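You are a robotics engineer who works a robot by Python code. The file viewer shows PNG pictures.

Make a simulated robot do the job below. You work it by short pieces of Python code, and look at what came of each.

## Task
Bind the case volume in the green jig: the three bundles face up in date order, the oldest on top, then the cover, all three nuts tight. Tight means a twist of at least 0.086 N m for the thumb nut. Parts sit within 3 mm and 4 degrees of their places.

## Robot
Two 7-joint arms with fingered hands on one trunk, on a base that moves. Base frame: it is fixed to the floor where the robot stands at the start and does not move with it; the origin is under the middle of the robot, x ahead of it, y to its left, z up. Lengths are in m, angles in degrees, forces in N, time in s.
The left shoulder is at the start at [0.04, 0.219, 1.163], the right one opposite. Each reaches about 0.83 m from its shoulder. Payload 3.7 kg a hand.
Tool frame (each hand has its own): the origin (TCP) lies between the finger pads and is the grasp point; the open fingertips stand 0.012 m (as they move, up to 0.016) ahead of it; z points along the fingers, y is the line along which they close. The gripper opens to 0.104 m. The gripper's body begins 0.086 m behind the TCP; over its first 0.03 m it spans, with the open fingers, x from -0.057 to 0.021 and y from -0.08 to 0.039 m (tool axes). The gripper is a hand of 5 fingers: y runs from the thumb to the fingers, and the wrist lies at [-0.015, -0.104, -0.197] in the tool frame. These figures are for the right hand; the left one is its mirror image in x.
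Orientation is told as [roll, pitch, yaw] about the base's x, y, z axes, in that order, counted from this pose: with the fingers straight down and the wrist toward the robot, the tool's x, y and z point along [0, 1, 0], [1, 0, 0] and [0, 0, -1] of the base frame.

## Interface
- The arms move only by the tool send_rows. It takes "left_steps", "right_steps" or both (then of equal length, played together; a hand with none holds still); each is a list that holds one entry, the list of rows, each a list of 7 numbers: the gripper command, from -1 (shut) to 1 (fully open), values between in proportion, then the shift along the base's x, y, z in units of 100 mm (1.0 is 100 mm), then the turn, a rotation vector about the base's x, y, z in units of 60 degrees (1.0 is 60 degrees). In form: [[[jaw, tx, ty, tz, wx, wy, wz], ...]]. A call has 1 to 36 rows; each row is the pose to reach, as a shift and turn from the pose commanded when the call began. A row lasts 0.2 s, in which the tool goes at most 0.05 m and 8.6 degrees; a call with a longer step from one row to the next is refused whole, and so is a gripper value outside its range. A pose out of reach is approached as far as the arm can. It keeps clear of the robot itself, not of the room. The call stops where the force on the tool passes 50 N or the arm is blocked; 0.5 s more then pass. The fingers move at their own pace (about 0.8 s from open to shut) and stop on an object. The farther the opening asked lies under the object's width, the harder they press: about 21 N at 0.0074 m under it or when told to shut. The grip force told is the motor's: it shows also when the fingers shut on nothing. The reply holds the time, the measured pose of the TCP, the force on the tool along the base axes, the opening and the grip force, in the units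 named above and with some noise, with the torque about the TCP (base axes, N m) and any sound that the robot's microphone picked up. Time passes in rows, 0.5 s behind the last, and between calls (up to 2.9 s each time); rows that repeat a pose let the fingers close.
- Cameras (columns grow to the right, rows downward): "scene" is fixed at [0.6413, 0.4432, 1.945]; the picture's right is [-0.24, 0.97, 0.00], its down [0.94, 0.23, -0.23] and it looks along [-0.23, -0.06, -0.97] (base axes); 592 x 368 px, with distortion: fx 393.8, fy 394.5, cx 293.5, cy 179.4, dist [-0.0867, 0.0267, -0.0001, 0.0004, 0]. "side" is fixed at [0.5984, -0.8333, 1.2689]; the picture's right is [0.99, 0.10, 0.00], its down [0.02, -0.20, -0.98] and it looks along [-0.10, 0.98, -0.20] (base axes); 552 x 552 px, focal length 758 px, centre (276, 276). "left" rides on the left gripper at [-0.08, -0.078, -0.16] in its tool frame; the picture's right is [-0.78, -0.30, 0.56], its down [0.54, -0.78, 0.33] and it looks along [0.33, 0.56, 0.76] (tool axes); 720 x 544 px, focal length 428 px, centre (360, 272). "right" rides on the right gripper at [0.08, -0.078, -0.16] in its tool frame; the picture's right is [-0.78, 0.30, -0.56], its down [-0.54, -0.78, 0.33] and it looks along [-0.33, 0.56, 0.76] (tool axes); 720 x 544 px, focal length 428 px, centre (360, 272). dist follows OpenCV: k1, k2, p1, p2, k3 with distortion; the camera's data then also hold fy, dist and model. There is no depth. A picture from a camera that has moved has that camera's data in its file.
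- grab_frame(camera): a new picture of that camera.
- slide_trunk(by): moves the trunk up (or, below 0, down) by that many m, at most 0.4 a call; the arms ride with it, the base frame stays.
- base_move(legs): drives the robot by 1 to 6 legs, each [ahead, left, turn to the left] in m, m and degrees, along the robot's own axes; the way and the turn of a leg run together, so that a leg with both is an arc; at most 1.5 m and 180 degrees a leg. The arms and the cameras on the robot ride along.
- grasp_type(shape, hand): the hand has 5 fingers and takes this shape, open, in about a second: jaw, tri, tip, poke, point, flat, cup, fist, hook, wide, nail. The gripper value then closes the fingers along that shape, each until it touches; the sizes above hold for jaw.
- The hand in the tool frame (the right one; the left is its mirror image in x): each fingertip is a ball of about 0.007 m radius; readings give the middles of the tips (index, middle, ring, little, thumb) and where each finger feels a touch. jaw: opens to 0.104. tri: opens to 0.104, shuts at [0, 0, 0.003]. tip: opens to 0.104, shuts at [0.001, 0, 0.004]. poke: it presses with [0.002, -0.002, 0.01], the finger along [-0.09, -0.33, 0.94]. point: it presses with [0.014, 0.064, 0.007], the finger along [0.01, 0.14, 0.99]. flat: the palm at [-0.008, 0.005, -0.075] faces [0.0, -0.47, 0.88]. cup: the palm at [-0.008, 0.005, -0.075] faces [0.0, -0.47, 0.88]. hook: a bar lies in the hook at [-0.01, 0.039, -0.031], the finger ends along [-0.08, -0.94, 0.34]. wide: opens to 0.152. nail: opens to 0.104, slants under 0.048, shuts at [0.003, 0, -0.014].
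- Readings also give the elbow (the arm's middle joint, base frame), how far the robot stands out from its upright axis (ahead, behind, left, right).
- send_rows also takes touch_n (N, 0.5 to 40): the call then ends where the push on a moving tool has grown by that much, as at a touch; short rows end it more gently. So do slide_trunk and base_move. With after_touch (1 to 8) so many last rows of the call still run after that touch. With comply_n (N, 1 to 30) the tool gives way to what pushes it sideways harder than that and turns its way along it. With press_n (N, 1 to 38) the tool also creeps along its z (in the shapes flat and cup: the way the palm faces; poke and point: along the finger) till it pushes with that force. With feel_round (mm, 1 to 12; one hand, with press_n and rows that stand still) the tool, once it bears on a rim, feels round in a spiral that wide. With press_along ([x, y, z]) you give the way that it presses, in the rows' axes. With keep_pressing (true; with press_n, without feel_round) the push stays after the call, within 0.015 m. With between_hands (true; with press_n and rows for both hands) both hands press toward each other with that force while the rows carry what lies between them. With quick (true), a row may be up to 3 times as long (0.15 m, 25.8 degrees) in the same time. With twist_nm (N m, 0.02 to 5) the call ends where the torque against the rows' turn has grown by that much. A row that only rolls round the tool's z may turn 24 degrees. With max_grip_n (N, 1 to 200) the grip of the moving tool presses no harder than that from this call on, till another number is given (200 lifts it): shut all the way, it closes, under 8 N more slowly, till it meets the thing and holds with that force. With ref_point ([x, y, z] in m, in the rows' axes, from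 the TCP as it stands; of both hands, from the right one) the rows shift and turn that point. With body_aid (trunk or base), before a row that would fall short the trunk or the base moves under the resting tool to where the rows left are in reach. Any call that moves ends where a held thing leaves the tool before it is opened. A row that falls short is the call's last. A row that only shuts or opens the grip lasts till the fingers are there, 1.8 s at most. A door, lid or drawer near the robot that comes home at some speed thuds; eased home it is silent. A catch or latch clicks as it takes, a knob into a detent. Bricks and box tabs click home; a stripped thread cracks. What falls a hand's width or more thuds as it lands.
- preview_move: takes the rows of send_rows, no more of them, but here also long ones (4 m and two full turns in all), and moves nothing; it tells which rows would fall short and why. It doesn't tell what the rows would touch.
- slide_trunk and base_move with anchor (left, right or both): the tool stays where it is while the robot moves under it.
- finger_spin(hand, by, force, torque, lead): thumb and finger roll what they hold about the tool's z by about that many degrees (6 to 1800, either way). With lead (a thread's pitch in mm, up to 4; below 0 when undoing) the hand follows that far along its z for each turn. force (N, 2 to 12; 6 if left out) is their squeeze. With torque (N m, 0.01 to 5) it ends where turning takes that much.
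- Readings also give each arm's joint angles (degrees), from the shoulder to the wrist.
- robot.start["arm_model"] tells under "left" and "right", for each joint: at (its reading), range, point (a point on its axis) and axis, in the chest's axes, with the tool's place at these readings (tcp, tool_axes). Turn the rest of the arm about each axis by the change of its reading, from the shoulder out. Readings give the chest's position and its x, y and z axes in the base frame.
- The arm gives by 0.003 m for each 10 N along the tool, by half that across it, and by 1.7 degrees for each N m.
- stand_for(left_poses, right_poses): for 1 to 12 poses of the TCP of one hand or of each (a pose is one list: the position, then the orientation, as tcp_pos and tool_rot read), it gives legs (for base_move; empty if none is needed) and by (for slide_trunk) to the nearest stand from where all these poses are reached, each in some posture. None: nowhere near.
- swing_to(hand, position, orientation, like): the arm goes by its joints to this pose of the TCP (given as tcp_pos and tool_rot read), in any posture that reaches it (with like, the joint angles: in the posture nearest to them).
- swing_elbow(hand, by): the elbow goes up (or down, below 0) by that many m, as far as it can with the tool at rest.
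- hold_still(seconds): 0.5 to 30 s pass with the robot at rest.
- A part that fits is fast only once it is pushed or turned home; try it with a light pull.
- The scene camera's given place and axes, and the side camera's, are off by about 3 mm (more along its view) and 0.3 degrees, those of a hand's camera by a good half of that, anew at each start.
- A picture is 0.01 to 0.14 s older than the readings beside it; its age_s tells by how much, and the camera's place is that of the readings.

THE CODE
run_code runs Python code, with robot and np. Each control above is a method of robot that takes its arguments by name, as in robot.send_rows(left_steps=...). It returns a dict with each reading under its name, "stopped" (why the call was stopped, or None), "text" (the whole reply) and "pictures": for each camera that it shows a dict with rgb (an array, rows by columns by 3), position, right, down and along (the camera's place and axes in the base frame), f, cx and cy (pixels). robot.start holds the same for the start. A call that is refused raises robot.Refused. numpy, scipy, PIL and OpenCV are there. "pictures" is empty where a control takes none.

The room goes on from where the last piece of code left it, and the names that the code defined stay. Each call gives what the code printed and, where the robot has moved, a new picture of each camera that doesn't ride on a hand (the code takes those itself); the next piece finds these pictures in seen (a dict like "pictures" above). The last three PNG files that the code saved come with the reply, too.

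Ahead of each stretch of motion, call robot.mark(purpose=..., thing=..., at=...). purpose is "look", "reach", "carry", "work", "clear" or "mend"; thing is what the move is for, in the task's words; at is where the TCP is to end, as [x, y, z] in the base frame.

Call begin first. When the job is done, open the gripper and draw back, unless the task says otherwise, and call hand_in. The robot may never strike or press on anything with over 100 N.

Request:
begin()

```text
The code runs in /workdir/runs/start0.
t: 0.0
left_tcp_pos: [0.3415, 0.3842, 1.2375]
left_tool_rot: [-0.2, 0.2, 0.0]
left_force: [-0.3, -0.2, -0.6]
left_torque: [0.0, -0.02, 0.05]
left_opening: 0.1034
left_gripper_force: 0.1
left_shape: jaw
left_fingertips: [[-0.0065, 0.0577, 0.0029], [0.0115, 0.0592, 0.0038], [0.028, 0.0594, 0.0005], [0.0429, 0.0571, -0.0184], [0.0008, -0.0593, 0.0019]]
left_joint angles: [21.7, 112.4, 19.5, 110.5, 111.3, -85.2, 26.3]
left_elbow: [0.0105, 0.5111, 1.2878]
right_tcp_pos: [0.467, 0.0016, 1.2569]
right_tool_rot: [0.0, 0.0, 0.0]
right_force: [0.1, 0.8, -0.2]
right_torque: [-0.01, 0.01, 0.0]
right_opening: 0.1036
right_gripper_force: 0.1
right_shape: jaw
right_fingertips: [[0.0058, 0.058, 0.003], [-0.0109, 0.0585, 0.0041], [-0.0284, 0.0586, -0.0001], [-0.0427, 0.0569, -0.0194], [-0.0004, -0.0589, 0.0023]]
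right_joint angles: [128.2, 14.9, -84.4, 84.3, -89.3, 95.9, -110.5]
right_elbow: [0.282, -0.2822, 1.3588]
trunk travel left (down, up): [-0.4, 0.071]
robot x, y, heading: [-0.0013, -0.0008, -0.2]
stands out: [0.543, 0.344, 0.587, 0.344]
chest position: [0.0024, 0.0019, 1.1623]
chest axes: [[1.0, 0.0, -0.001], [0.0, 1.0, -0.0018], [0.001, 0.0018, 1.0]]
at 0 s; pictures: scene, side
```

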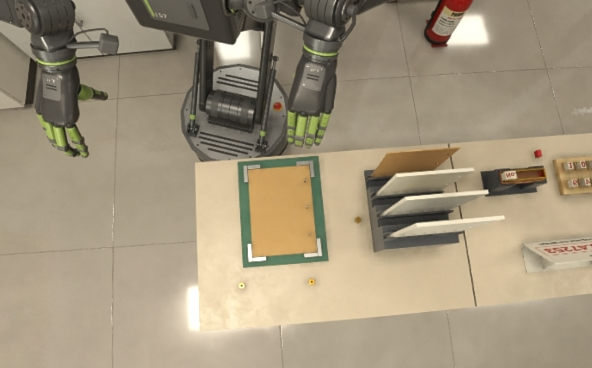

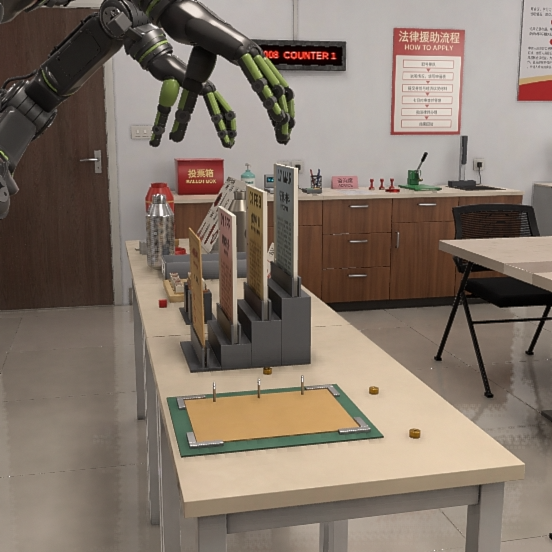

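```python
import numpy as np, cv2, json
from PIL import Image
print(robot.start.keys())
P=robot.start['pictures']
for k,v in P.items():
    print(k,{a:(b if a!='rgb' else b.shape) for a,b in v.items()})
def save(img,name,box=None,s=1):
    im=Image.fromarray(img)
    if box: im=im.crop(box)
    if s!=1: im=im.resize((int(im.width*s),int(im.height*s)),Image.BICUBIC)
    im.save(name)
save(P['scene']['rgb'],'a.png',(180,120,540,340),4)
L=robot.grab_frame(camera='left'); R=robot.grab_frame(camera='right')
print(L.keys())
print(L['text'])
save(L['pictures']['left']['rgb'],'l.png'); save(R['pictures']['right']['rgb'],'r.png')
print(json.dumps(robot.start['arm_model'],default=str))
```

```text
dict_keys(['stopped', 'text', 't', 'left_tcp_pos', 'left_tool_rot', 'left_force', 'left_torque', 'left_opening', 'left_gripper_force', 'left_shape', 'left_fingertips', 'left_joint angles', 'left_elbow', 'right_tcp_pos', 'right_tool_rot', 'right_force', 'right_torque', 'right_opening', 'right_gripper_force', 'right_shape', 'right_fingertips', 'right_joint angles', 'right_elbow', 'trunk travel left (down, up)', 'robot x, y, heading', 'stands out', 'chest position', 'chest axes', 'pictures', 'arm_model'])
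scene {'position': array([0.6413, 0.4432, 1.945 ]), 'right': array([-0.2386,  0.9711,  0.    ]), 'down': array([ 0.9441,  0.232 , -0.2344]), 'along': array([-0.2277, -0.0559, -0.9721]), 'f': 393.8, 'cx': 293.5, 'cy': 179.4, 'fy': 394.5, 'dist': array([-0.0867,  0.0267, -0.0001,  0.0004,  0.    ]), 'model': 'radial', 'age_s': 0.019, 'rgb': (368, 592, 3)}
right {'position': array([0.3897, 0.082 , 1.4175]), 'right': array([ 0.2977, -0.7762,  0.5557]), 'down': array([-0.7775, -0.5349, -0.3308]), 'along': array([ 0.554 , -0.3335, -0.7627]), 'f': 428.3, 'cx': 360.0, 'cy': 272.0, 'age_s': 0.038, 'rgb': (544, 720, 3)}
left {'position': array([0.264 , 0.3048, 1.3981]), 'right': array([-0.2965, -0.7768, -0.5555]), 'down': array([-0.7773,  0.5343, -0.3323]), 'along': array([ 0.5549,  0.3333, -0.7622]), 'f': 428.3, 'cx': 360.0, 'cy': 272.0, 'age_s': 0.028, 'rgb': (544, 720, 3)}
side {'position': array([ 0.5984, -0.8333,  1.2689]), 'right': array([0.995 , 0.0999, 0.    ]), 'down': array([ 0.0199, -0.198 , -0.98  ]), 'along': array([-0.0979,  0.9751, -0.199 ]), 'f': 758.3, 'cx': 276.0, 'cy': 276.0, 'age_s': 0.02, 'rgb': (552, 552, 3)}
dict_keys(['stopped', 'text', 'taken', 'pictures'])
taken
{"left": {"at": [21.68, 112.44, 19.49, 110.46, 111.26, -85.22, 26.34], "range": [[-66.0, 170.0], [-23.0, 147.0], [-147.0, 147.0], [2.0, 144.0], [-164.0, 164.0], [-115.0, 115.0], [-172.0, 172.0]], "point": [[0.0388, 0.1485, 0.0009], [0.0388, 0.2171, 0.001], [0.0254, 0.3049, 0.0349], [0.0092, 0.5075, 0.1267], [0.0834, 0.4823, 0.1819], [0.2352, 0.3941, 0.2756], [0.2684, 0.3942, 0.2318]], "axis": [[0.0, -1.0, -0.0018], [0.9289, -0.0007, 0.3703], [0.1414, -0.9236, -0.3562], [0.6326, 0.3611, -0.6852], [-0.7629, 0.4433, -0.4707], [-0.354, -0.8955, -0.2696], [-0.6027, -0.002, 0.798]], "slides": [false, false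, false, false, false, false, false], "tcp": [0.3399, 0.3796, 0.0785], "tool_axes": [[0.0, 1.0, 0.0025], [1.0, 0.0, 0.0011], [0.0011, 0.0025, -1.0]]}, "right": {"at": [128.23, 14.94, -84.42, 84.34, -89.33, 95.93, -110.49], "range": [[-66.0, 170.0], [-23.0, 147.0], [-147.0, 147.0], [2.0, 144.0], [-164.0, 164.0], [-115.0, 115.0], [-172.0, 172.0]], "point": [[0.0388, -0.1527, 0.0004], [0.0388, -0.2212, 0.0002], [0.111, -0.2459, 0.0572], [0.2822, -0.2841, 0.1947], [0.3172, -0.2039, 0.2338], [0.36, -0.0185, 0.2925], [0.3931, -0.0184, 0.2486]], "axis": [[0.0, -1.0, -0.0018], [0.6197, 0.0014, -0.7849], [0.7583, -0.2588, 0.5983], [-0.6364, -0.0953, 0.7654], [0.2151, 0.931, 0.2948], [-0.7481, 0.3512, -0.5631], [0.6022, 0.0026, -0.7984]], "slides": [false, false, false, false, false, false, false], "tcp": [0.4645, -0.0029, 0.0954], "tool_axes": [[-0.0006, 1.0, 0.0028], [1.0, 0.0006, 0.0004], [0.0004, 0.0028, -1.0]]}}
at 0 s; pictures: a.png, l.png, r.png
```

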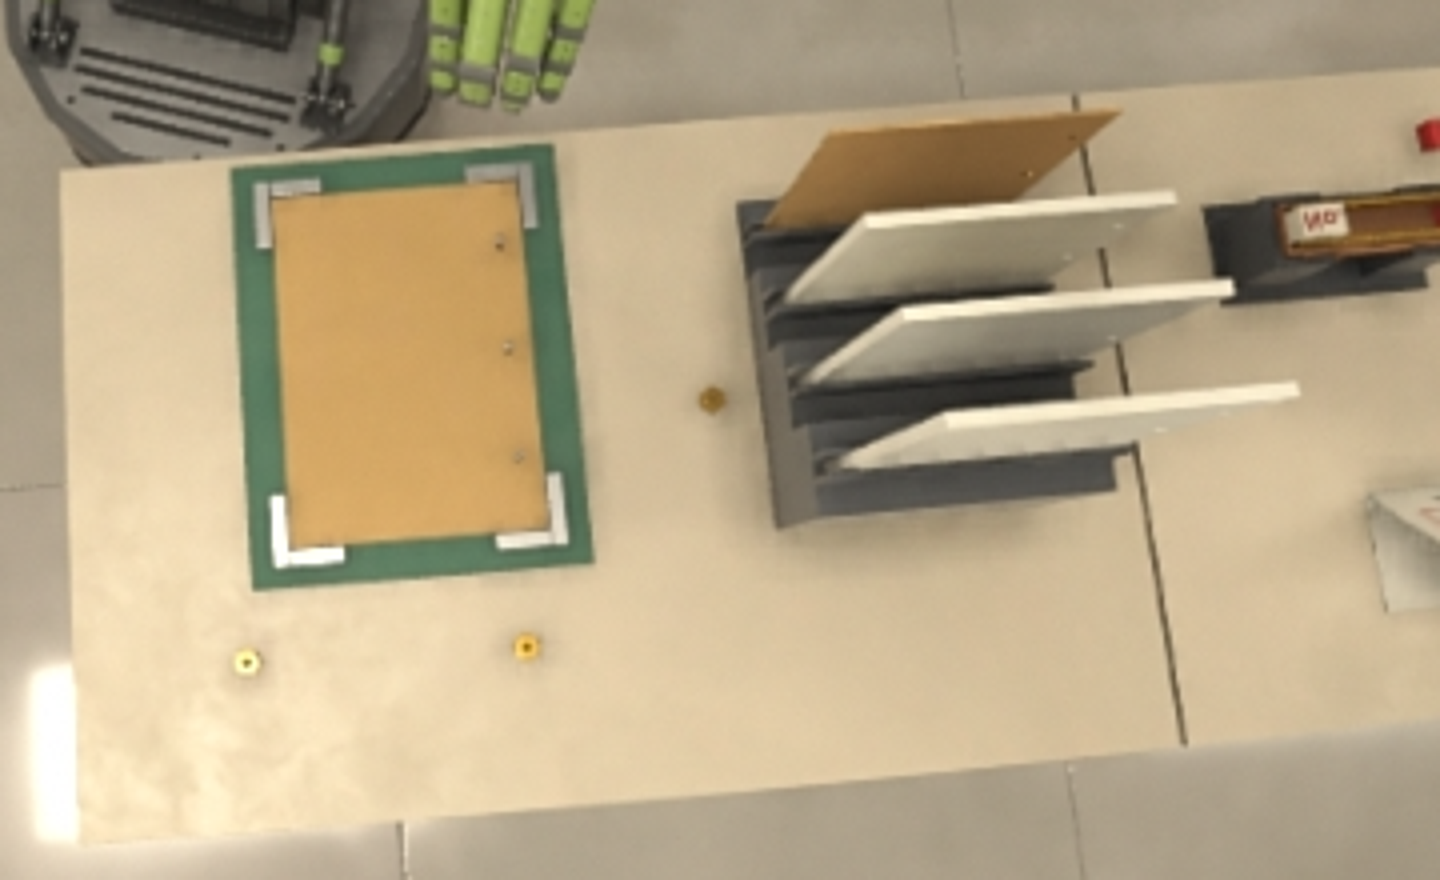

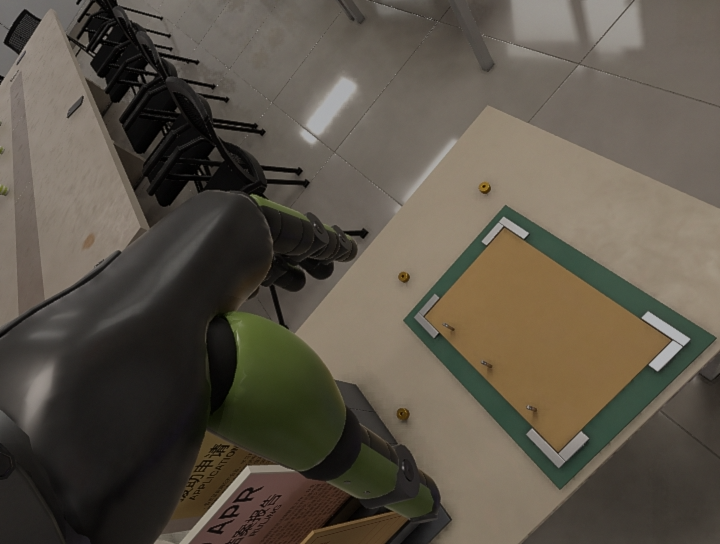

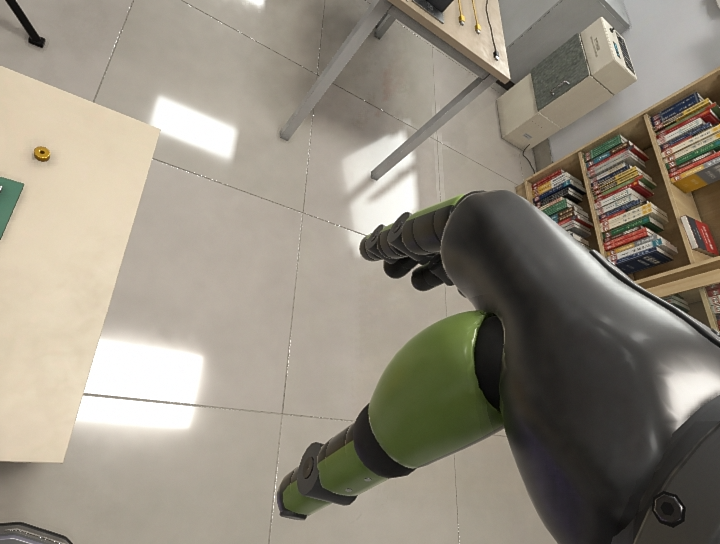

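```python
S=robot.grab_frame(camera='side')['pictures']['side']
save(S['rgb'],'a.png',(160,140,340,390),5)
save(S['rgb'],'b.png',(150,340,450,470),5)
save(L['pictures']['left']['rgb'],'c.png',(140,380,460,544),4)
```

```text
at 0 s; pictures: a.png, b.png, c.png
```

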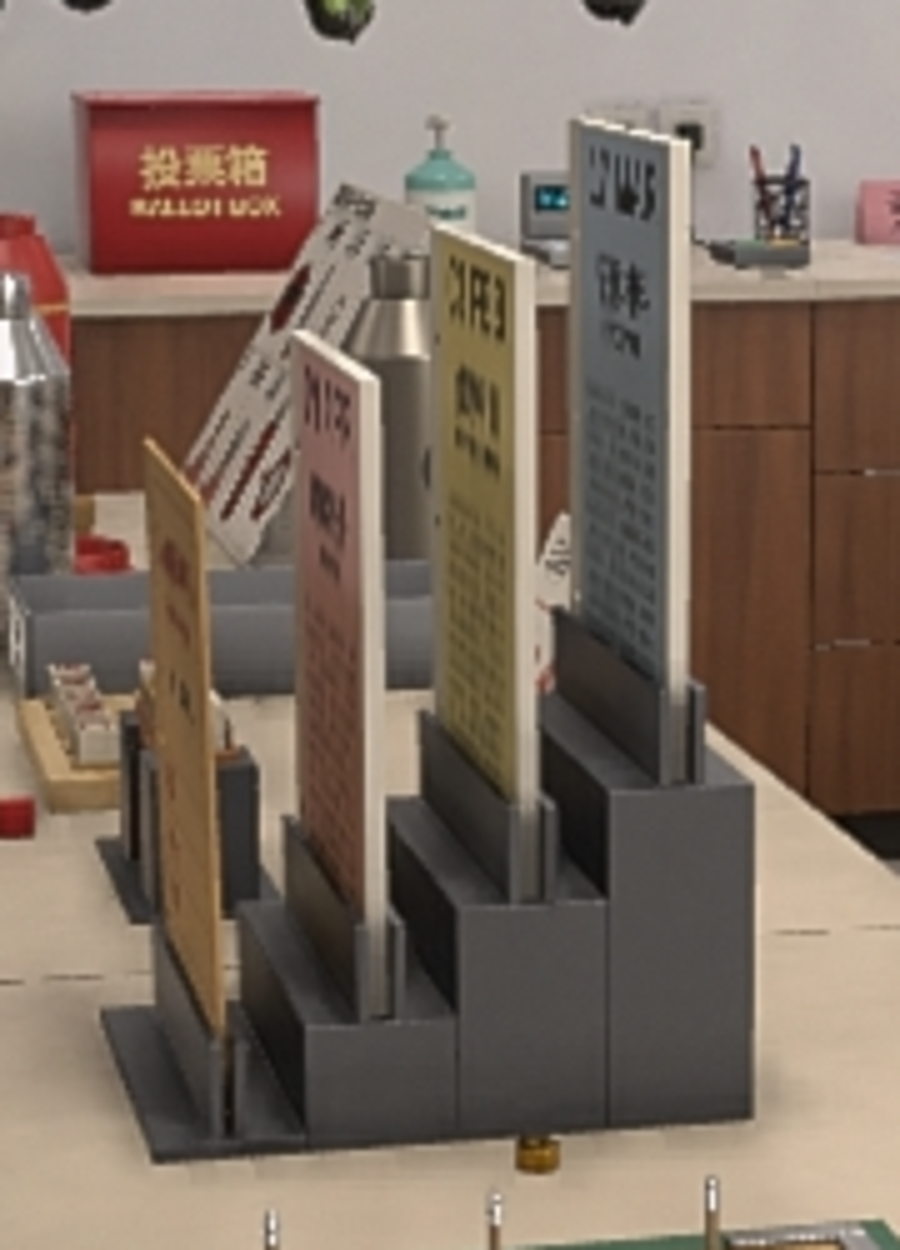

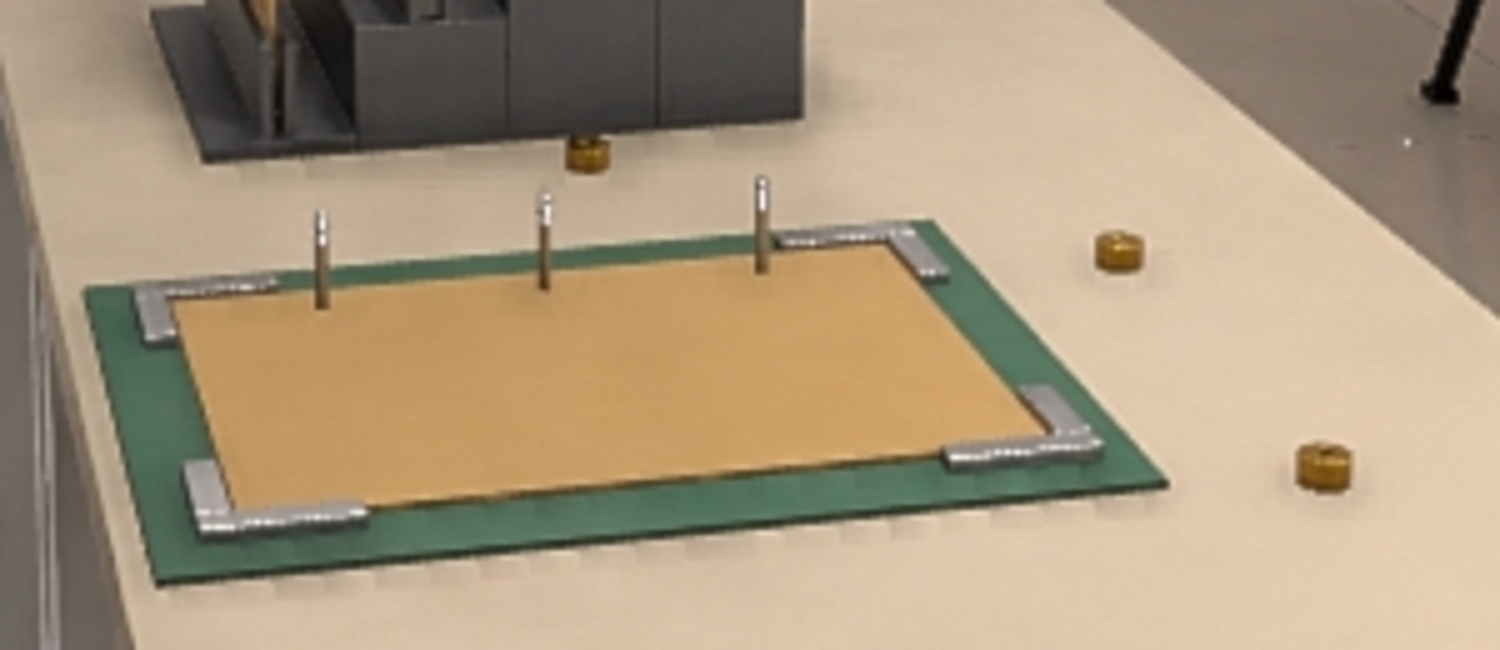

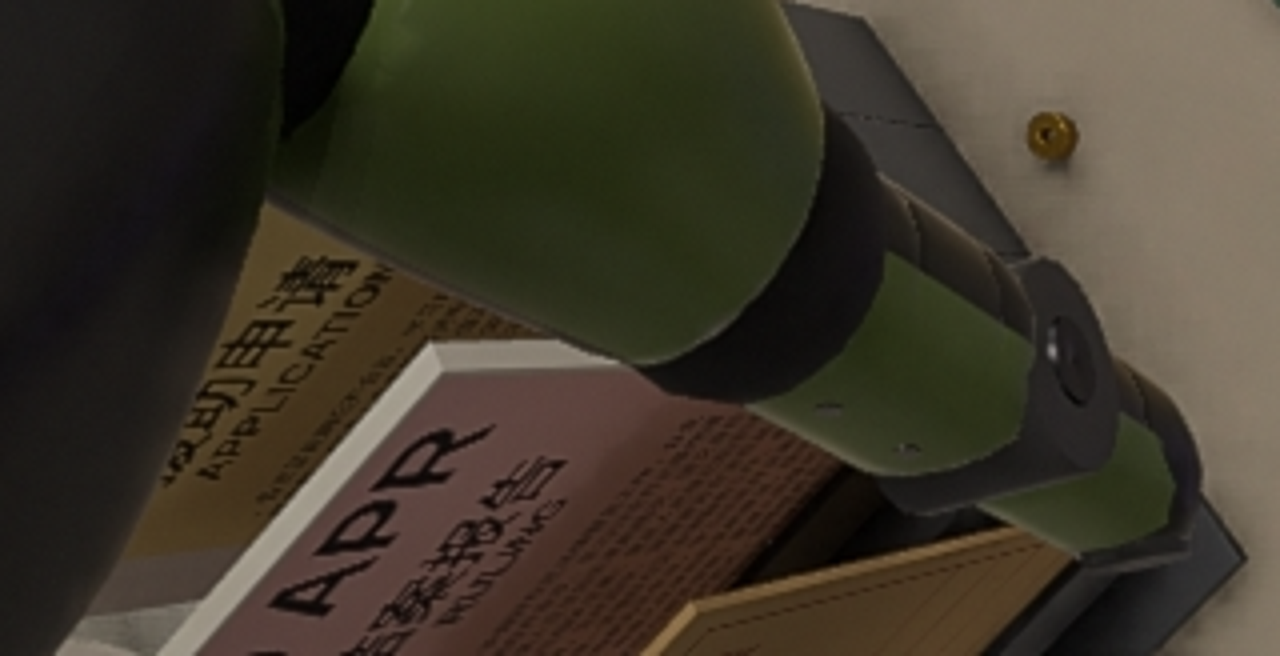

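```python
from scipy.spatial.transform import Rotation as Rot
from scipy.optimize import least_squares
def camR(c): 
    M=np.array([c['right'],c['down'],c['along']],float)
    U,_,Vt=np.linalg.svd(M); return U@Vt
def proj(c,p):
    p=np.atleast_2d(np.array(p,float)); q=(p-np.array(c['position']))@camR(c).T
    x=q[:,0]/q[:,2]; y=q[:,1]/q[:,2]
    if 'dist' in c and c['dist'] is not None:
        k1,k2,p1,p2,k3=c['dist']; r2=x*x+y*y; f=1+k1*r2+k2*r2**2+k3*r2**3
        x,y=x*f+2*p1*x*y+p2*(r2+2*x*x), y*f+p1*(r2+2*y*y)+2*p2*x*y
    return np.stack([c['f']*x+c['cx'],c.get('fy',c['f'])*y+c['cy']],1)
def ray(c,uv):
    x=(uv[0]-c['cx'])/c['f']; y=(uv[1]-c['cy'])/c.get('fy',c['f'])
    if 'dist' in c and c['dist'] is not None:
        x,y=cv2.undistortPoints(np.array([[[x,y]]],float),np.eye(3),np.array(c['dist'],float))[0,0]
    d=camR(c).T@np.array([x,y,1.]); return d/np.linalg.norm(d)
def onz(c,uv,z):
    d=ray(c,uv); o=np.array(c['position']); return o+d*(z-o[2])/d[2]
def onplane(c,uv,p0,n):
    d=ray(c,uv); o=np.array(c['position']); return o+d*((np.array(p0)-o)@n)/(d@n)
def tri(obs):
    A=np.zeros((3,3)); b=np.zeros(3)
    for c,uv in obs:
        d=ray(c,uv); M=np.eye(3)-np.outer(d,d); A+=M; b+=M@np.array(c['position'])
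    p=np.linalg.solve(A,b)
    return p,[np.round(proj(c,p)[0]-np.array(uv),1) for c,uv in obs]
def avg(cam,n=8):
    fr=[robot.grab_frame(camera=cam)['pictures'][cam] for _ in range(n)]
    c=dict(fr[-1]); c['rgb']=np.mean([f['rgb'].astype(float) for f in fr],0).round().astype(np.uint8)
    for k in ['position','right','down','along']: c[k]=np.mean([f[k] for f in fr],0)
    return c
from PIL import ImageDraw
def zoom(c,name,box,s,pts=None,gain=1.0,grid=10):
    img=c['rgb'] if isinstance(c,dict) else c
    img=np.clip(img.astype(float)*gain,0,255).astype(np.uint8)
    im=Image.fromarray(img).crop(box); im=im.resize((int(im.width*s),int(im.height*s)),Image.BICUBIC)
    d=ImageDraw.Draw(im)
    # pixel coordinate convention: continuous, pixel i covers [i,i+1)
    if grid:
        for u in range((box[0]//grid+1)*grid,box[2],grid):
            x=(u-box[0])*s; d.line([x,0,x,8],fill=(255,0,0)); d.text((x+2,8),str(u),fill=(255,0,0))
        for v in range((box[1]//grid+1)*grid,box[3],grid):
            y=(v-box[1])*s; d.line([0,y,8,y],fill=(255,0,0)); d.text((10,y-5),str(v),fill=(255,0,0))
    if pts is not None:
        for u,v in pts:
            x=(u-box[0])*s; y=(v-box[1])*s
            d.line([x-5,y,x+5,y],fill=(0,255,255)); d.line([x,y-5,x,y+5],fill=(0,255,255))
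    im.save(name)
SC0=avg('scene'); SD0=avg('side'); L0=avg('left'); R0=avg('right')
print(np.std([robot.grab_frame(camera='side')['pictures']['side']['rgb'].astype(float) for _ in range(3)],0).mean())
zoom(L0,'a.png',(380,170,720,500),4,gain=1.5,grid=20)
zoom(SC0,'b.png',(225,145,375,300),8)
zoom(SD0,'c.png',(180,150,320,270),10)
```

```text
0.5365418350589627
at 0 s; pictures: a.png, b.png, c.png
```

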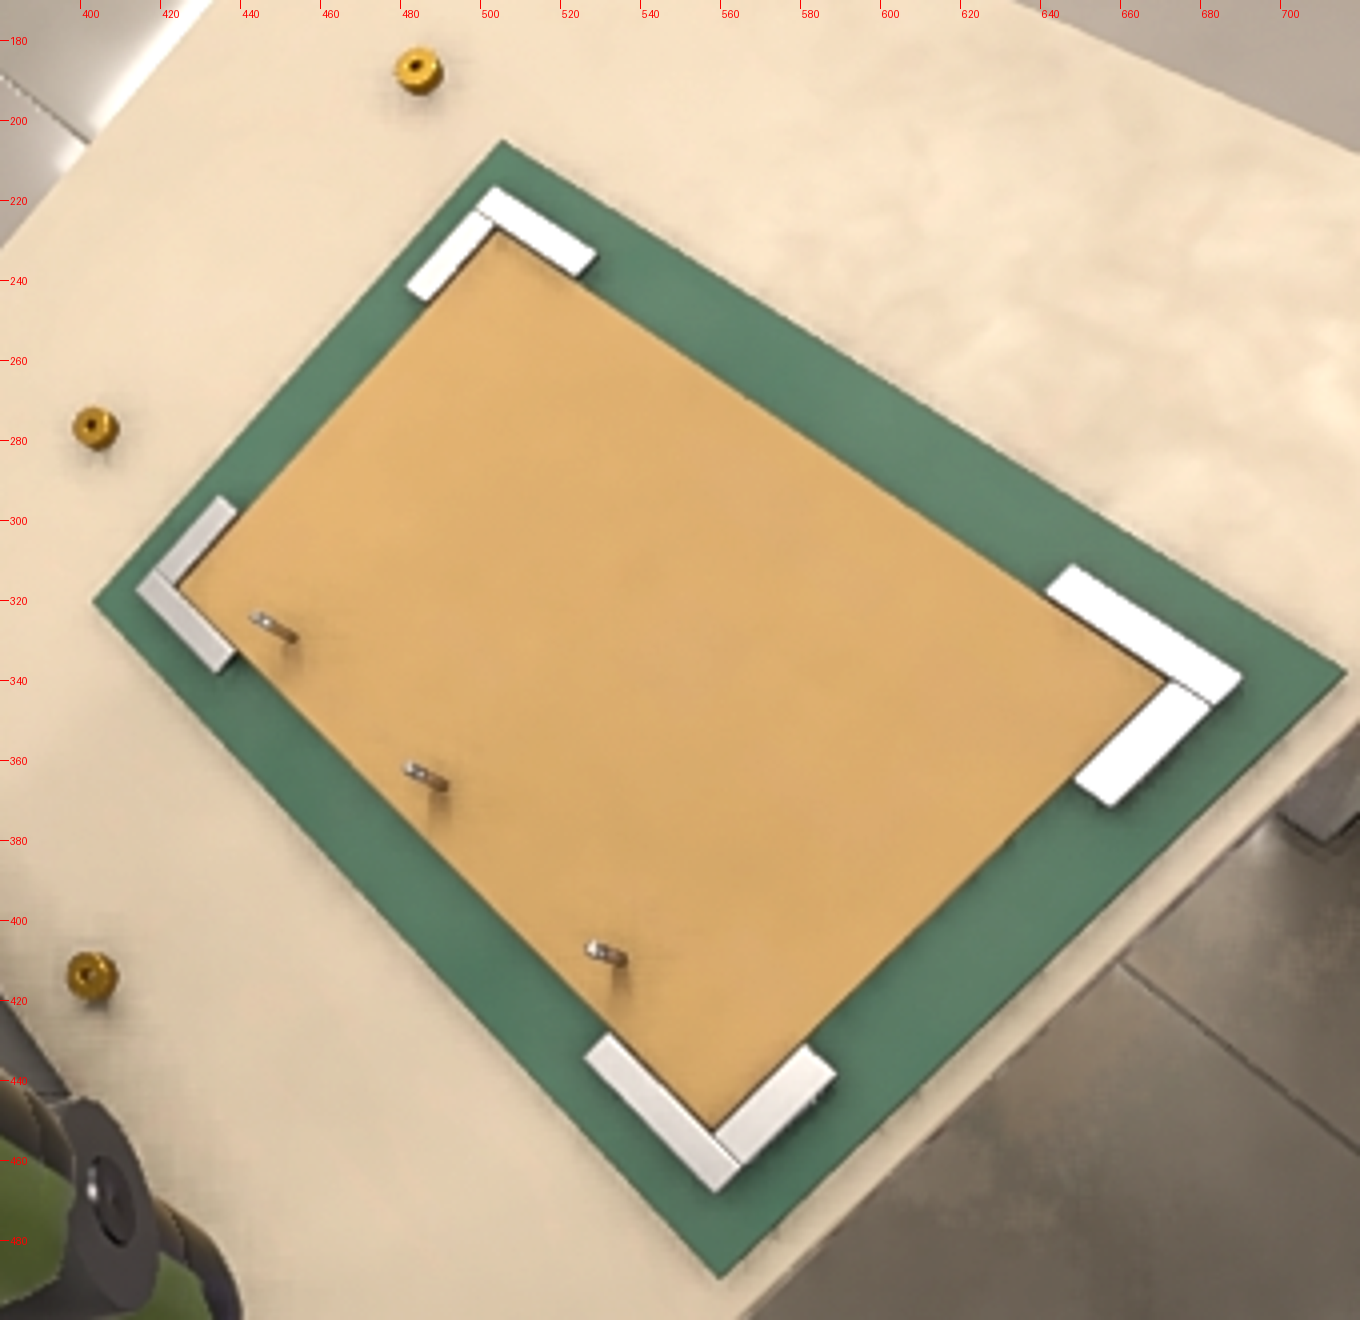

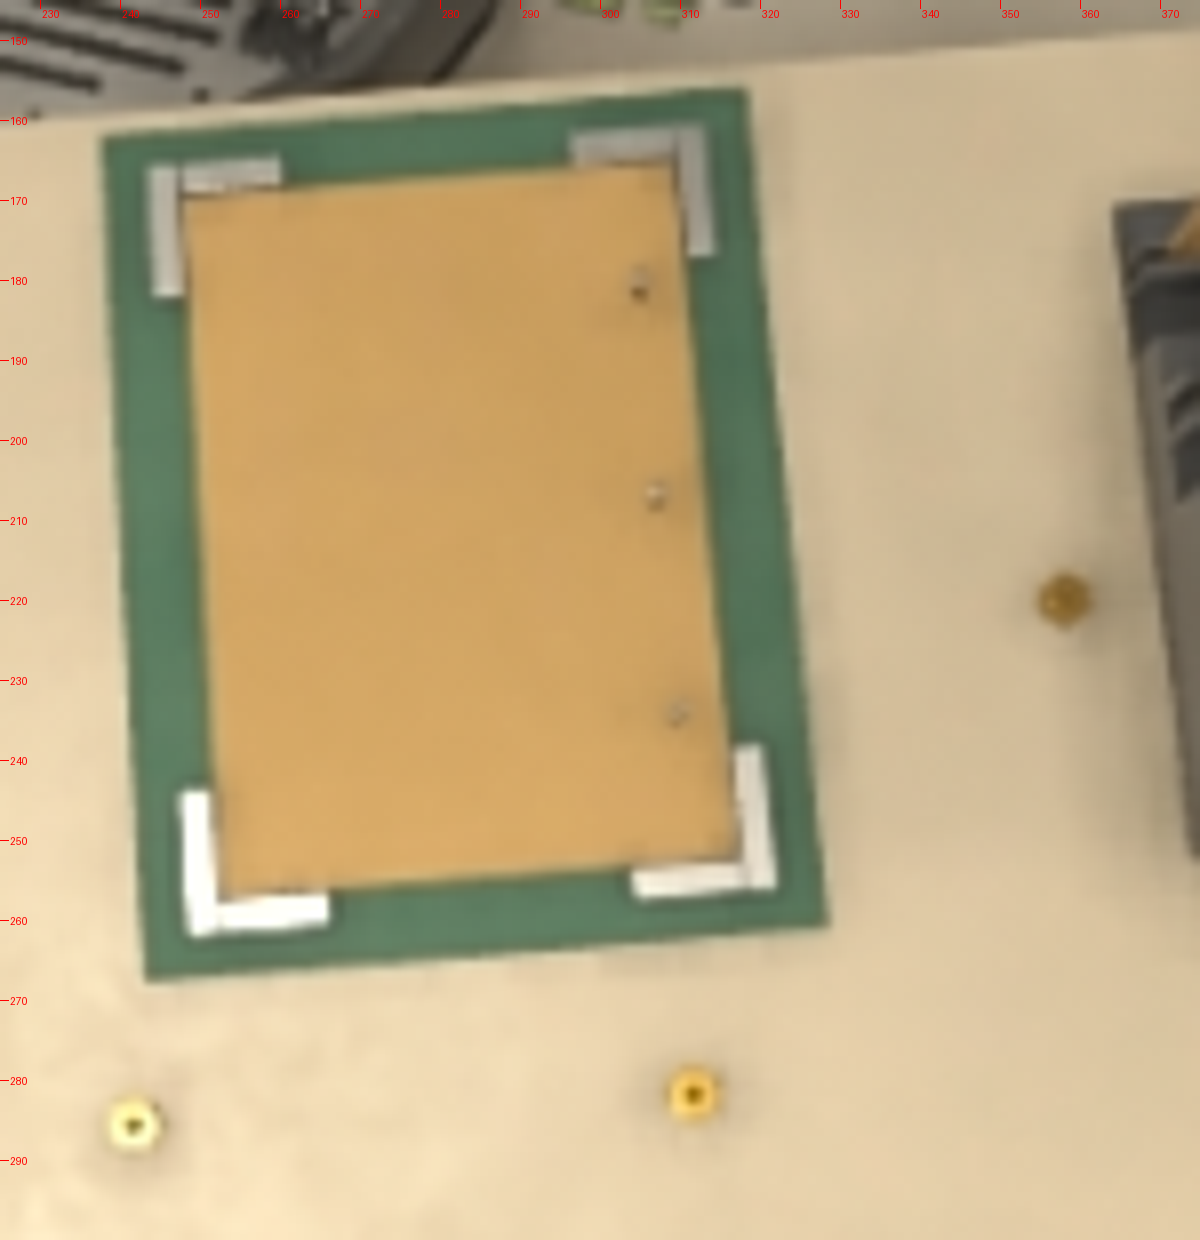

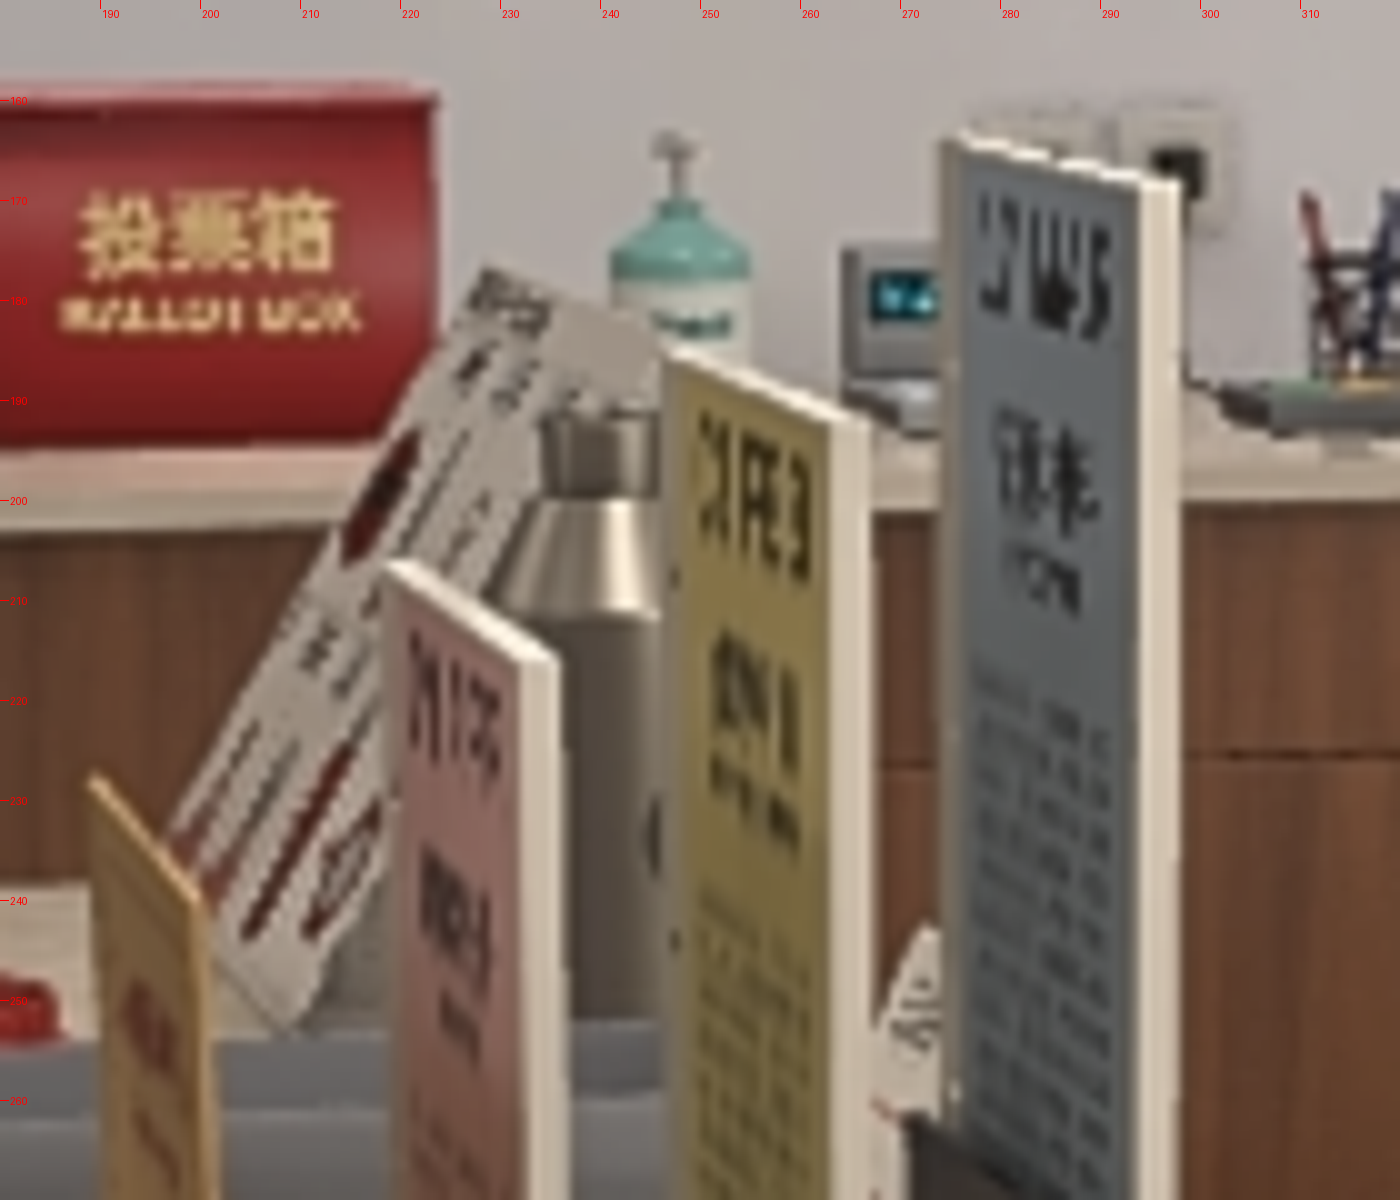

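```python
zoom(SD0,'a.png',(160,355,440,465),5.5)
zoom(SC0,'b.png',(355,135,515,260),9)
zoom(SD0,'c.png',(170,250,320,380),9)
```

```text
at 0 s; pictures: a.png, b.png, c.png
```

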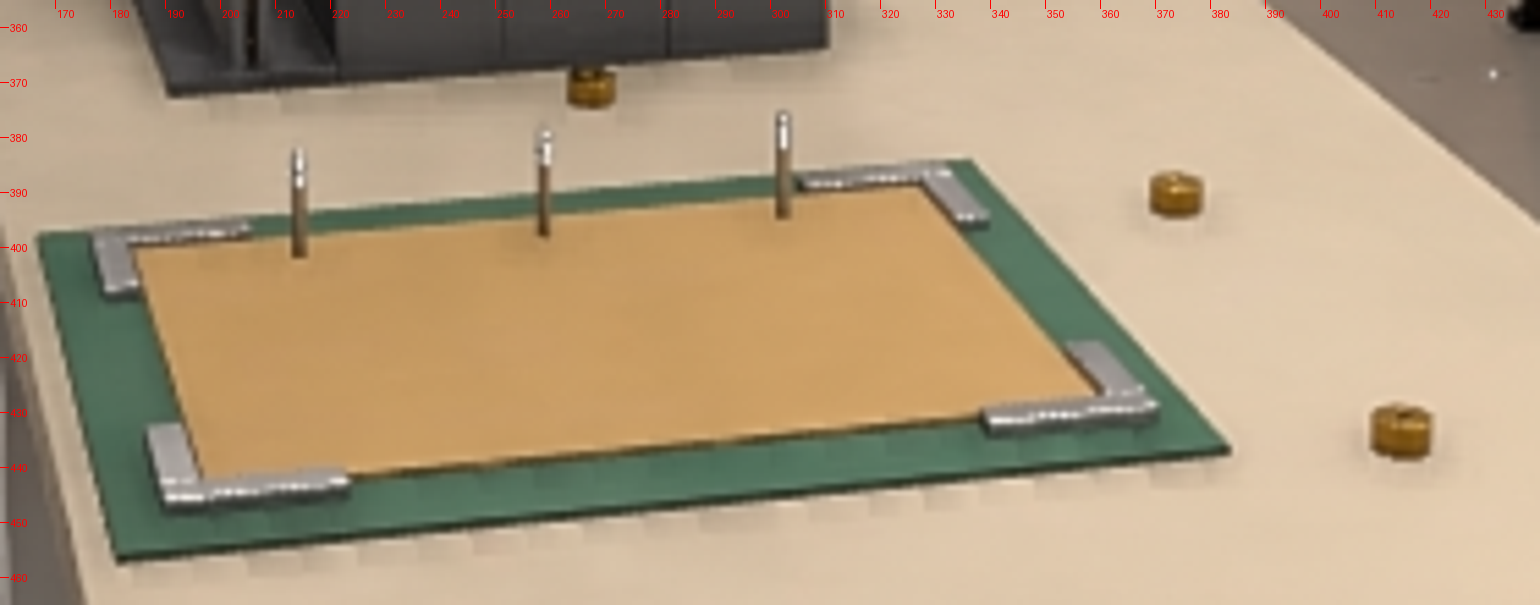

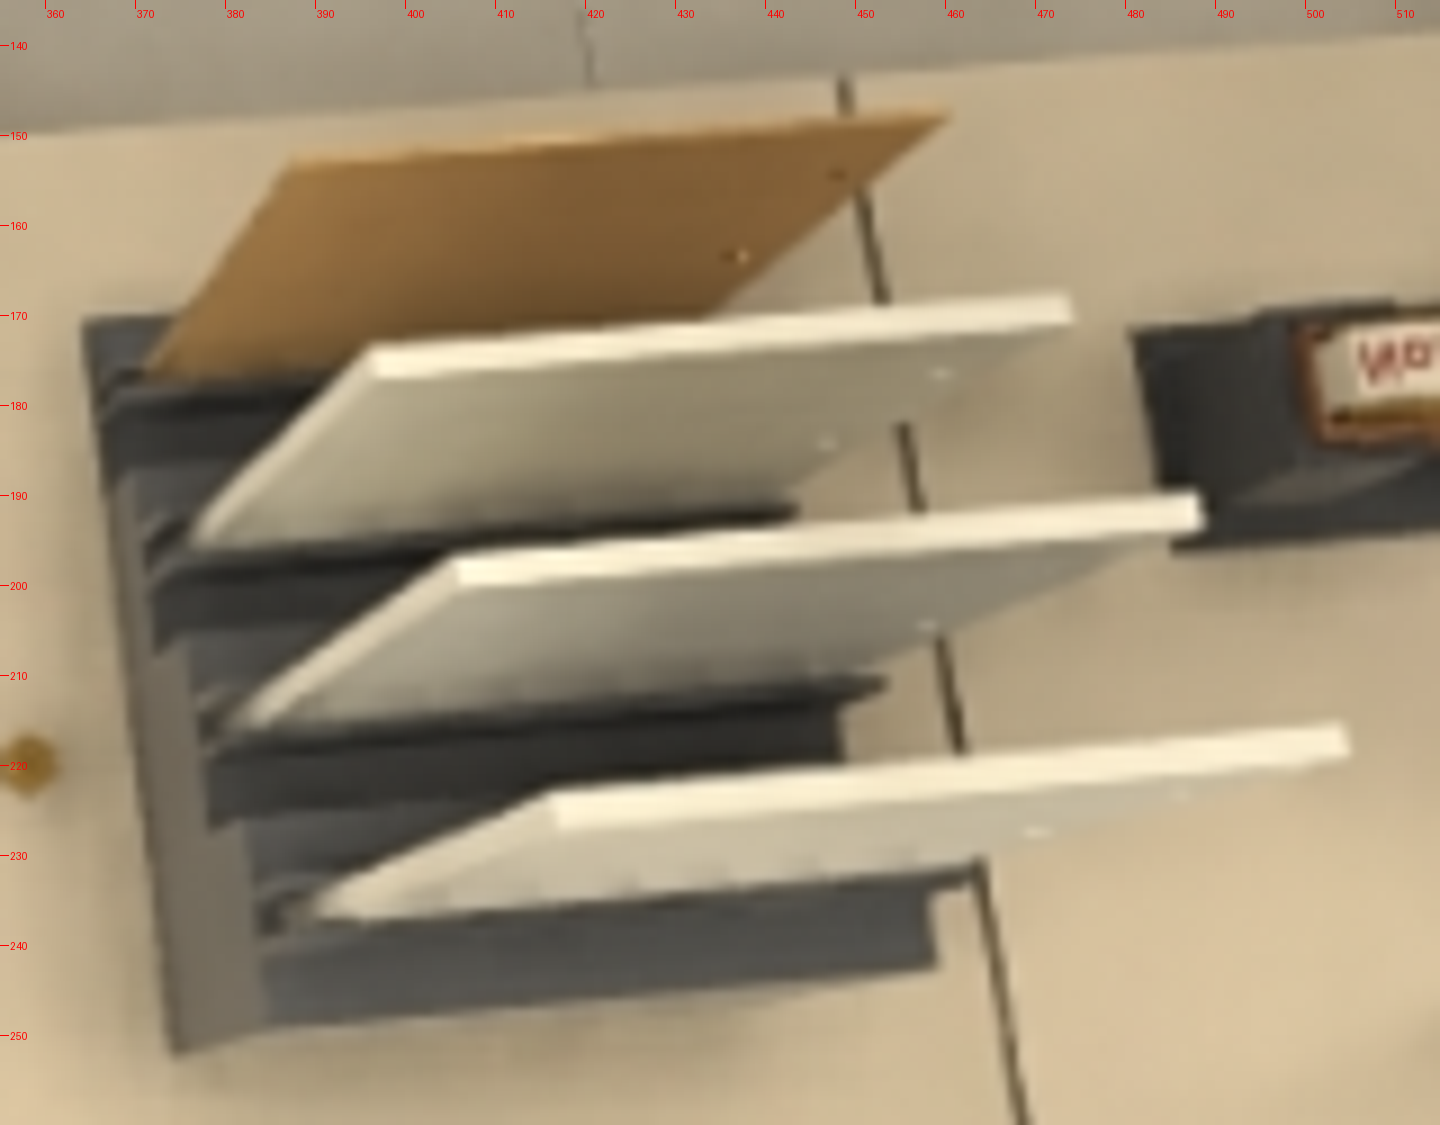

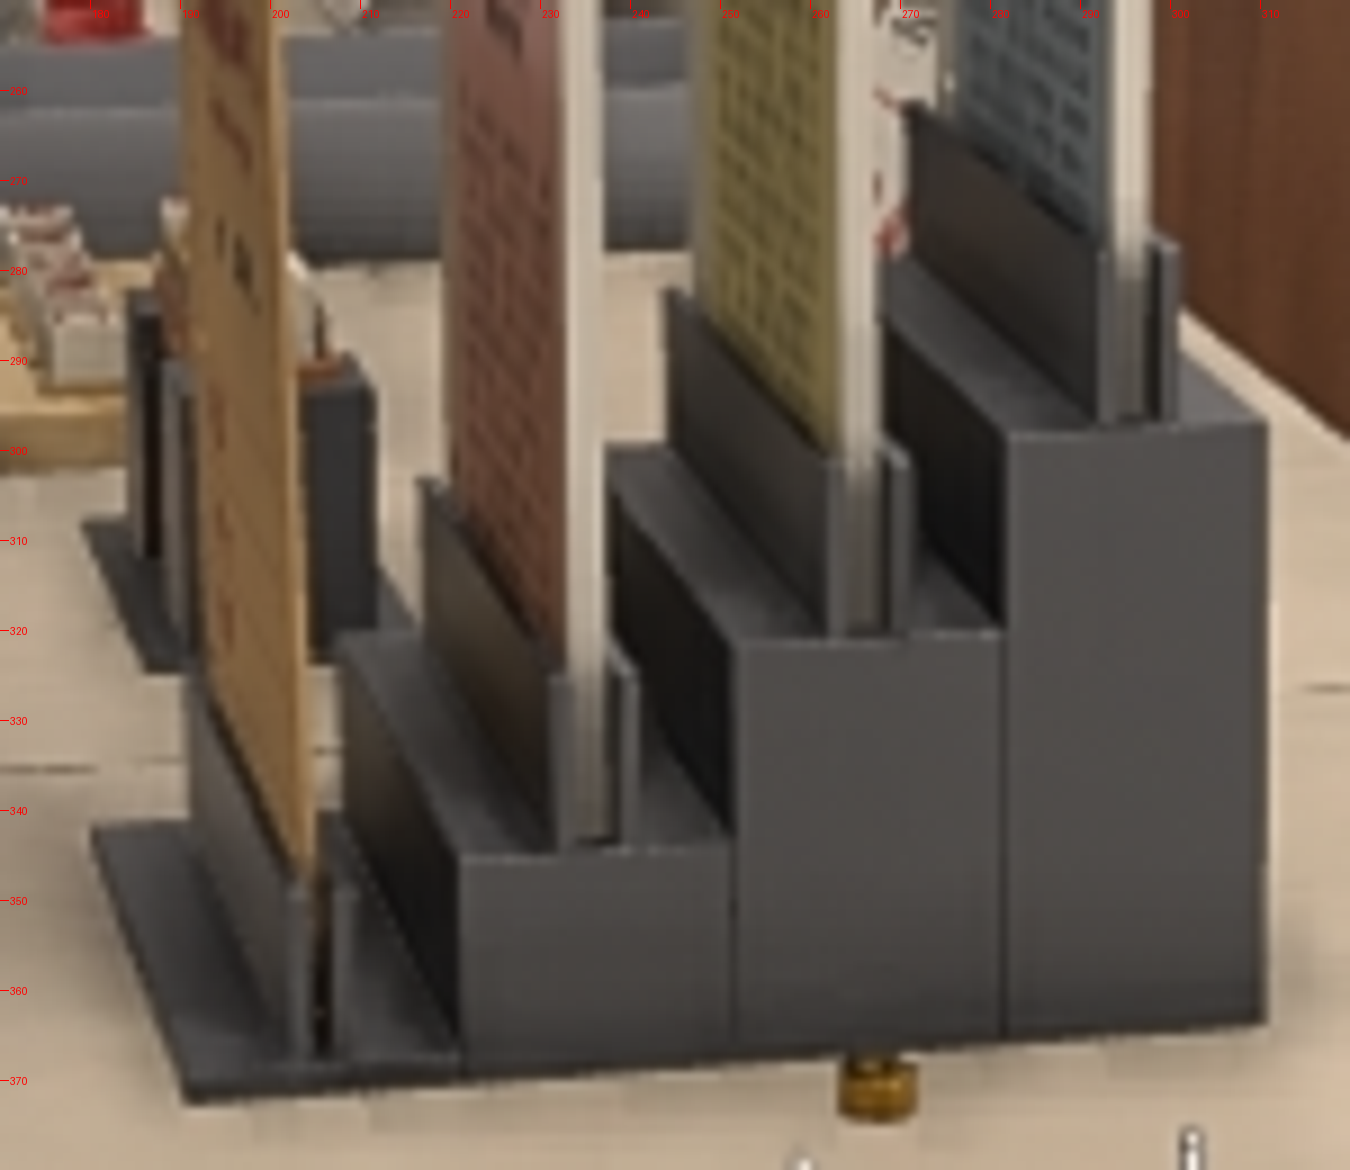

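```python
np.set_printoptions(precision=4,suppress=True,linewidth=160)
def fL(x,y): return (380+x/4,170+y/4)
def fSC(x,y): return (225+x/8,145+y/8)
def fSD(x,y): return (160+x/5.5,355+y/5.5)
def fSC2(x,y): return (355+x/9,135+y/9)
def fSD2(x,y): return (180+x/10,150+y/10)
pts={
'mat_nearR':[(L0,fL(1347,673)),(SC0,fSC(101,136)),(SD0,fSD(117,556))],
'mat_nearL':[(L0,fL(720,1279)),(SC0,fSC(748,87)),(SD0,fSD(38,234))],
'mat_farL':[(L0,fL(92,600)),(SC0,fSC(829,926)),(SD0,fSD(970,159))],
'mat_farR':[(L0,fL(502,139)),(SC0,fSC(144,981)),(SD0,fSD(1230,448))],
'brd_nearR':[(L0,fL(1166,681)),(SC0,fSC(183,199)),(SD0,fSD(203,482))],
'brd_nearL':[(L0,fL(712,1128)),(SC0,fSC(676,165)),(SD0,fSD(135,250))],
'brd_farL':[(L0,fL(179,585)),(SC0,fSC(740,858)),(SD0,fSD(918,186))],
'brd_farR':[(L0,fL(498,231)),(SC0,fSC(220,897)),(SD0,fSD(1108,405))],
'p1top':[(L0,fL(589,947)),(SD0,fSD(298.5,149))],
'p2top':[(L0,fL(407,768)),(SD0,fSD(544,128))],
'p3top':[(L0,fL(254,617)),(SD0,fSD(783,112))],
'p1bot':[(L0,fL(621,959)),(SD0,fSD(299.5,256))],
'p2bot':[(L0,fL(442,785)),(SD0,fSD(544,236))],
'p3bot':[(L0,fL(292,637)),(SD0,fSD(783,217))],
'nutA':[(L0,fL(88,974)),(SC0,fSC(1065,600)),(SD0,fSD(591,72))],
'nutB':[(L0,fL(91,425)),(SC0,fSC(694,1094)),(SD0,fSD(1176,178))],
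'nutC':[(L0,fL(416,66)),(SC0,fSC(134,1126)),(SD0,fSD(1402,412))],
'cov_R':[(SC0,fSC2(290,160)),(SD0,fSD2(204,905))],
'cov_L':[(SC0,fSC2(950,115)),(SD0,fSD2(94,775))],
'pink_R':[(SC0,fSC2(370,362)),(SD0,fSD2(541,660))],
'pink_L':[(SC0,fSC2(1071,308)),(SD0,fSD2(397,563))],
'yel_R':[(SC0,fSC2(456,574)),(SD0,fSD2(849,424))],
'yel_L':[(SC0,fSC2(1202,511)),(SD0,fSD2(675,350))],
'blu_R':[(SC0,fSC2(553,811)),(SD0,fSD2(1160,184))],
'blu_L':[(SC0,fSC2(1347,740)),(SD0,fSD2(955,136))],
}
T={}
for k,o in pts.items():
    T[k],e=tri(o); print(k,T[k],e)
for a,b in [('brd_nearR','brd_nearL'),('brd_farR','brd_farL'),('brd_nearR','brd_farR'),('brd_nearL','brd_farL'),('p1top','p2top'),('p2top','p3top'),('cov_R','cov_L'),('pink_R','pink_L'),('yel_R','yel_L'),('blu_R','blu_L')]:
    d=T[b]-T[a]; print(a,b,np.linalg.norm(d).round(4),np.degrees(np.arctan2(d[1],d[0])).round(2))
```

```text
mat_nearR [0.3551 0.195  0.7835] [array([-1.9,  0.1]), array([-0.3, -0.7]), array([0.6, 0.4])]
mat_nearL [0.2759 0.4317 0.7829] [array([-1.8, -0.3]), array([-0.3, -0.9]), array([0.8, 0.6])]
mat_farL [0.5782 0.5321 0.7846] [array([-0.6,  0.4]), array([-0.2, -0.9]), array([1.3, 0.2])]
mat_farR [0.6571 0.296  0.7845] [array([-0.5,  0.6]), array([-0.2, -0.7]), array([1.3, 0. ])]
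brd_nearR [0.3721 0.233  0.7886] [array([-1.5,  0.3]), array([-0.3, -0.9]), array([1.3, 0.5])]
brd_nearL [0.3132 0.4118 0.7862] [array([-2. , -0.2]), array([-0.4, -1.1]), array([1.1, 0.7])]
brd_farL [0.562  0.4945 0.7876] [array([-0.9,  0.6]), array([-0.3, -1. ]), array([1.5, 0.3])]
brd_farR [0.6217 0.316  0.7873] [array([-0.5, -0.1]), array([ 0. , -0.6]), array([0.7, 0.3])]
p1top [0.3662 0.4094 0.8245] [array([0.5, 0.5]), array([ 0.5, -0.1])]
p2top [0.4413 0.4347 0.8253] [array([0.3, 0.3]), array([ 0.3, -0.1])]
p3top [0.5165 0.4601 0.8247] [array([0.3, 0.3]), array([ 0.3, -0.2])]
p1bot [0.3657 0.4088 0.7887] [array([0.2, 0.3]), array([ 0.2, -0.1])]
p2bot [0.4413 0.4345 0.7888] [array([0.4, 0.4]), array([ 0.4, -0.1])]
p3bot [0.5171 0.4596 0.789 ] [array([0.4, 0.4]), array([ 0.4, -0.2])]
nutA [0.4413 0.5904 0.791 ] [array([-1. , -0.2]), array([-0.1, -1.3]), array([1.4, 0.7])]
nutB [0.647  0.4984 0.792 ] [array([-0.6, -0.1]), array([ 0.1, -1. ]), array([1.2, 0.4])]
nutC [0.7061 0.3071 0.7924] [array([-0.8,  0.1]), array([-0. , -0.9]), array([1.3, 0.3])]
cov_R [0.3104 0.5944 1.0439] [array([ 0.1, -0.9]), array([1.1, 0.3])]
cov_L [0.2527 0.7677 1.0443] [array([ 0.2, -1.4]), array([1.5, 0.5])]
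pink_R [0.3737 0.616  1.0896] [array([ 0.1, -1.1]), array([1.3, 0.4])]
pink_L [0.3156 0.7896 1.0887] [array([ 0.2, -1.3]), array([1.4, 0.4])]
yel_R [0.4323 0.6361 1.1339] [array([ 0.2, -1.5]), array([1.6, 0.4])]
yel_L [0.3744 0.8095 1.1337] [array([ 0.2, -1.6]), array([1.5, 0.4])]
blu_R [0.491  0.6554 1.1797] [array([ 0.2, -1.5]), array([1.5, 0.3])]
blu_L [0.4335 0.8282 1.1794] [array([ 0.2, -1.5]), array([1.4, 0.3])]
brd_nearR brd_nearL 0.1882 108.24
brd_farR brd_farL 0.1883 108.5
brd_nearR brd_farR 0.263 18.39
brd_nearL brd_farL 0.2622 18.4
p1top p2top 0.0792 18.62
p2top p3top 0.0795 18.65
cov_R cov_L 0.1827 108.39
pink_R pink_L 0.1831 108.5
yel_R yel_L 0.1829 108.47
blu_R blu_L 0.1821 108.41
at 0 s; pictures: none, as the robot has not moved
```

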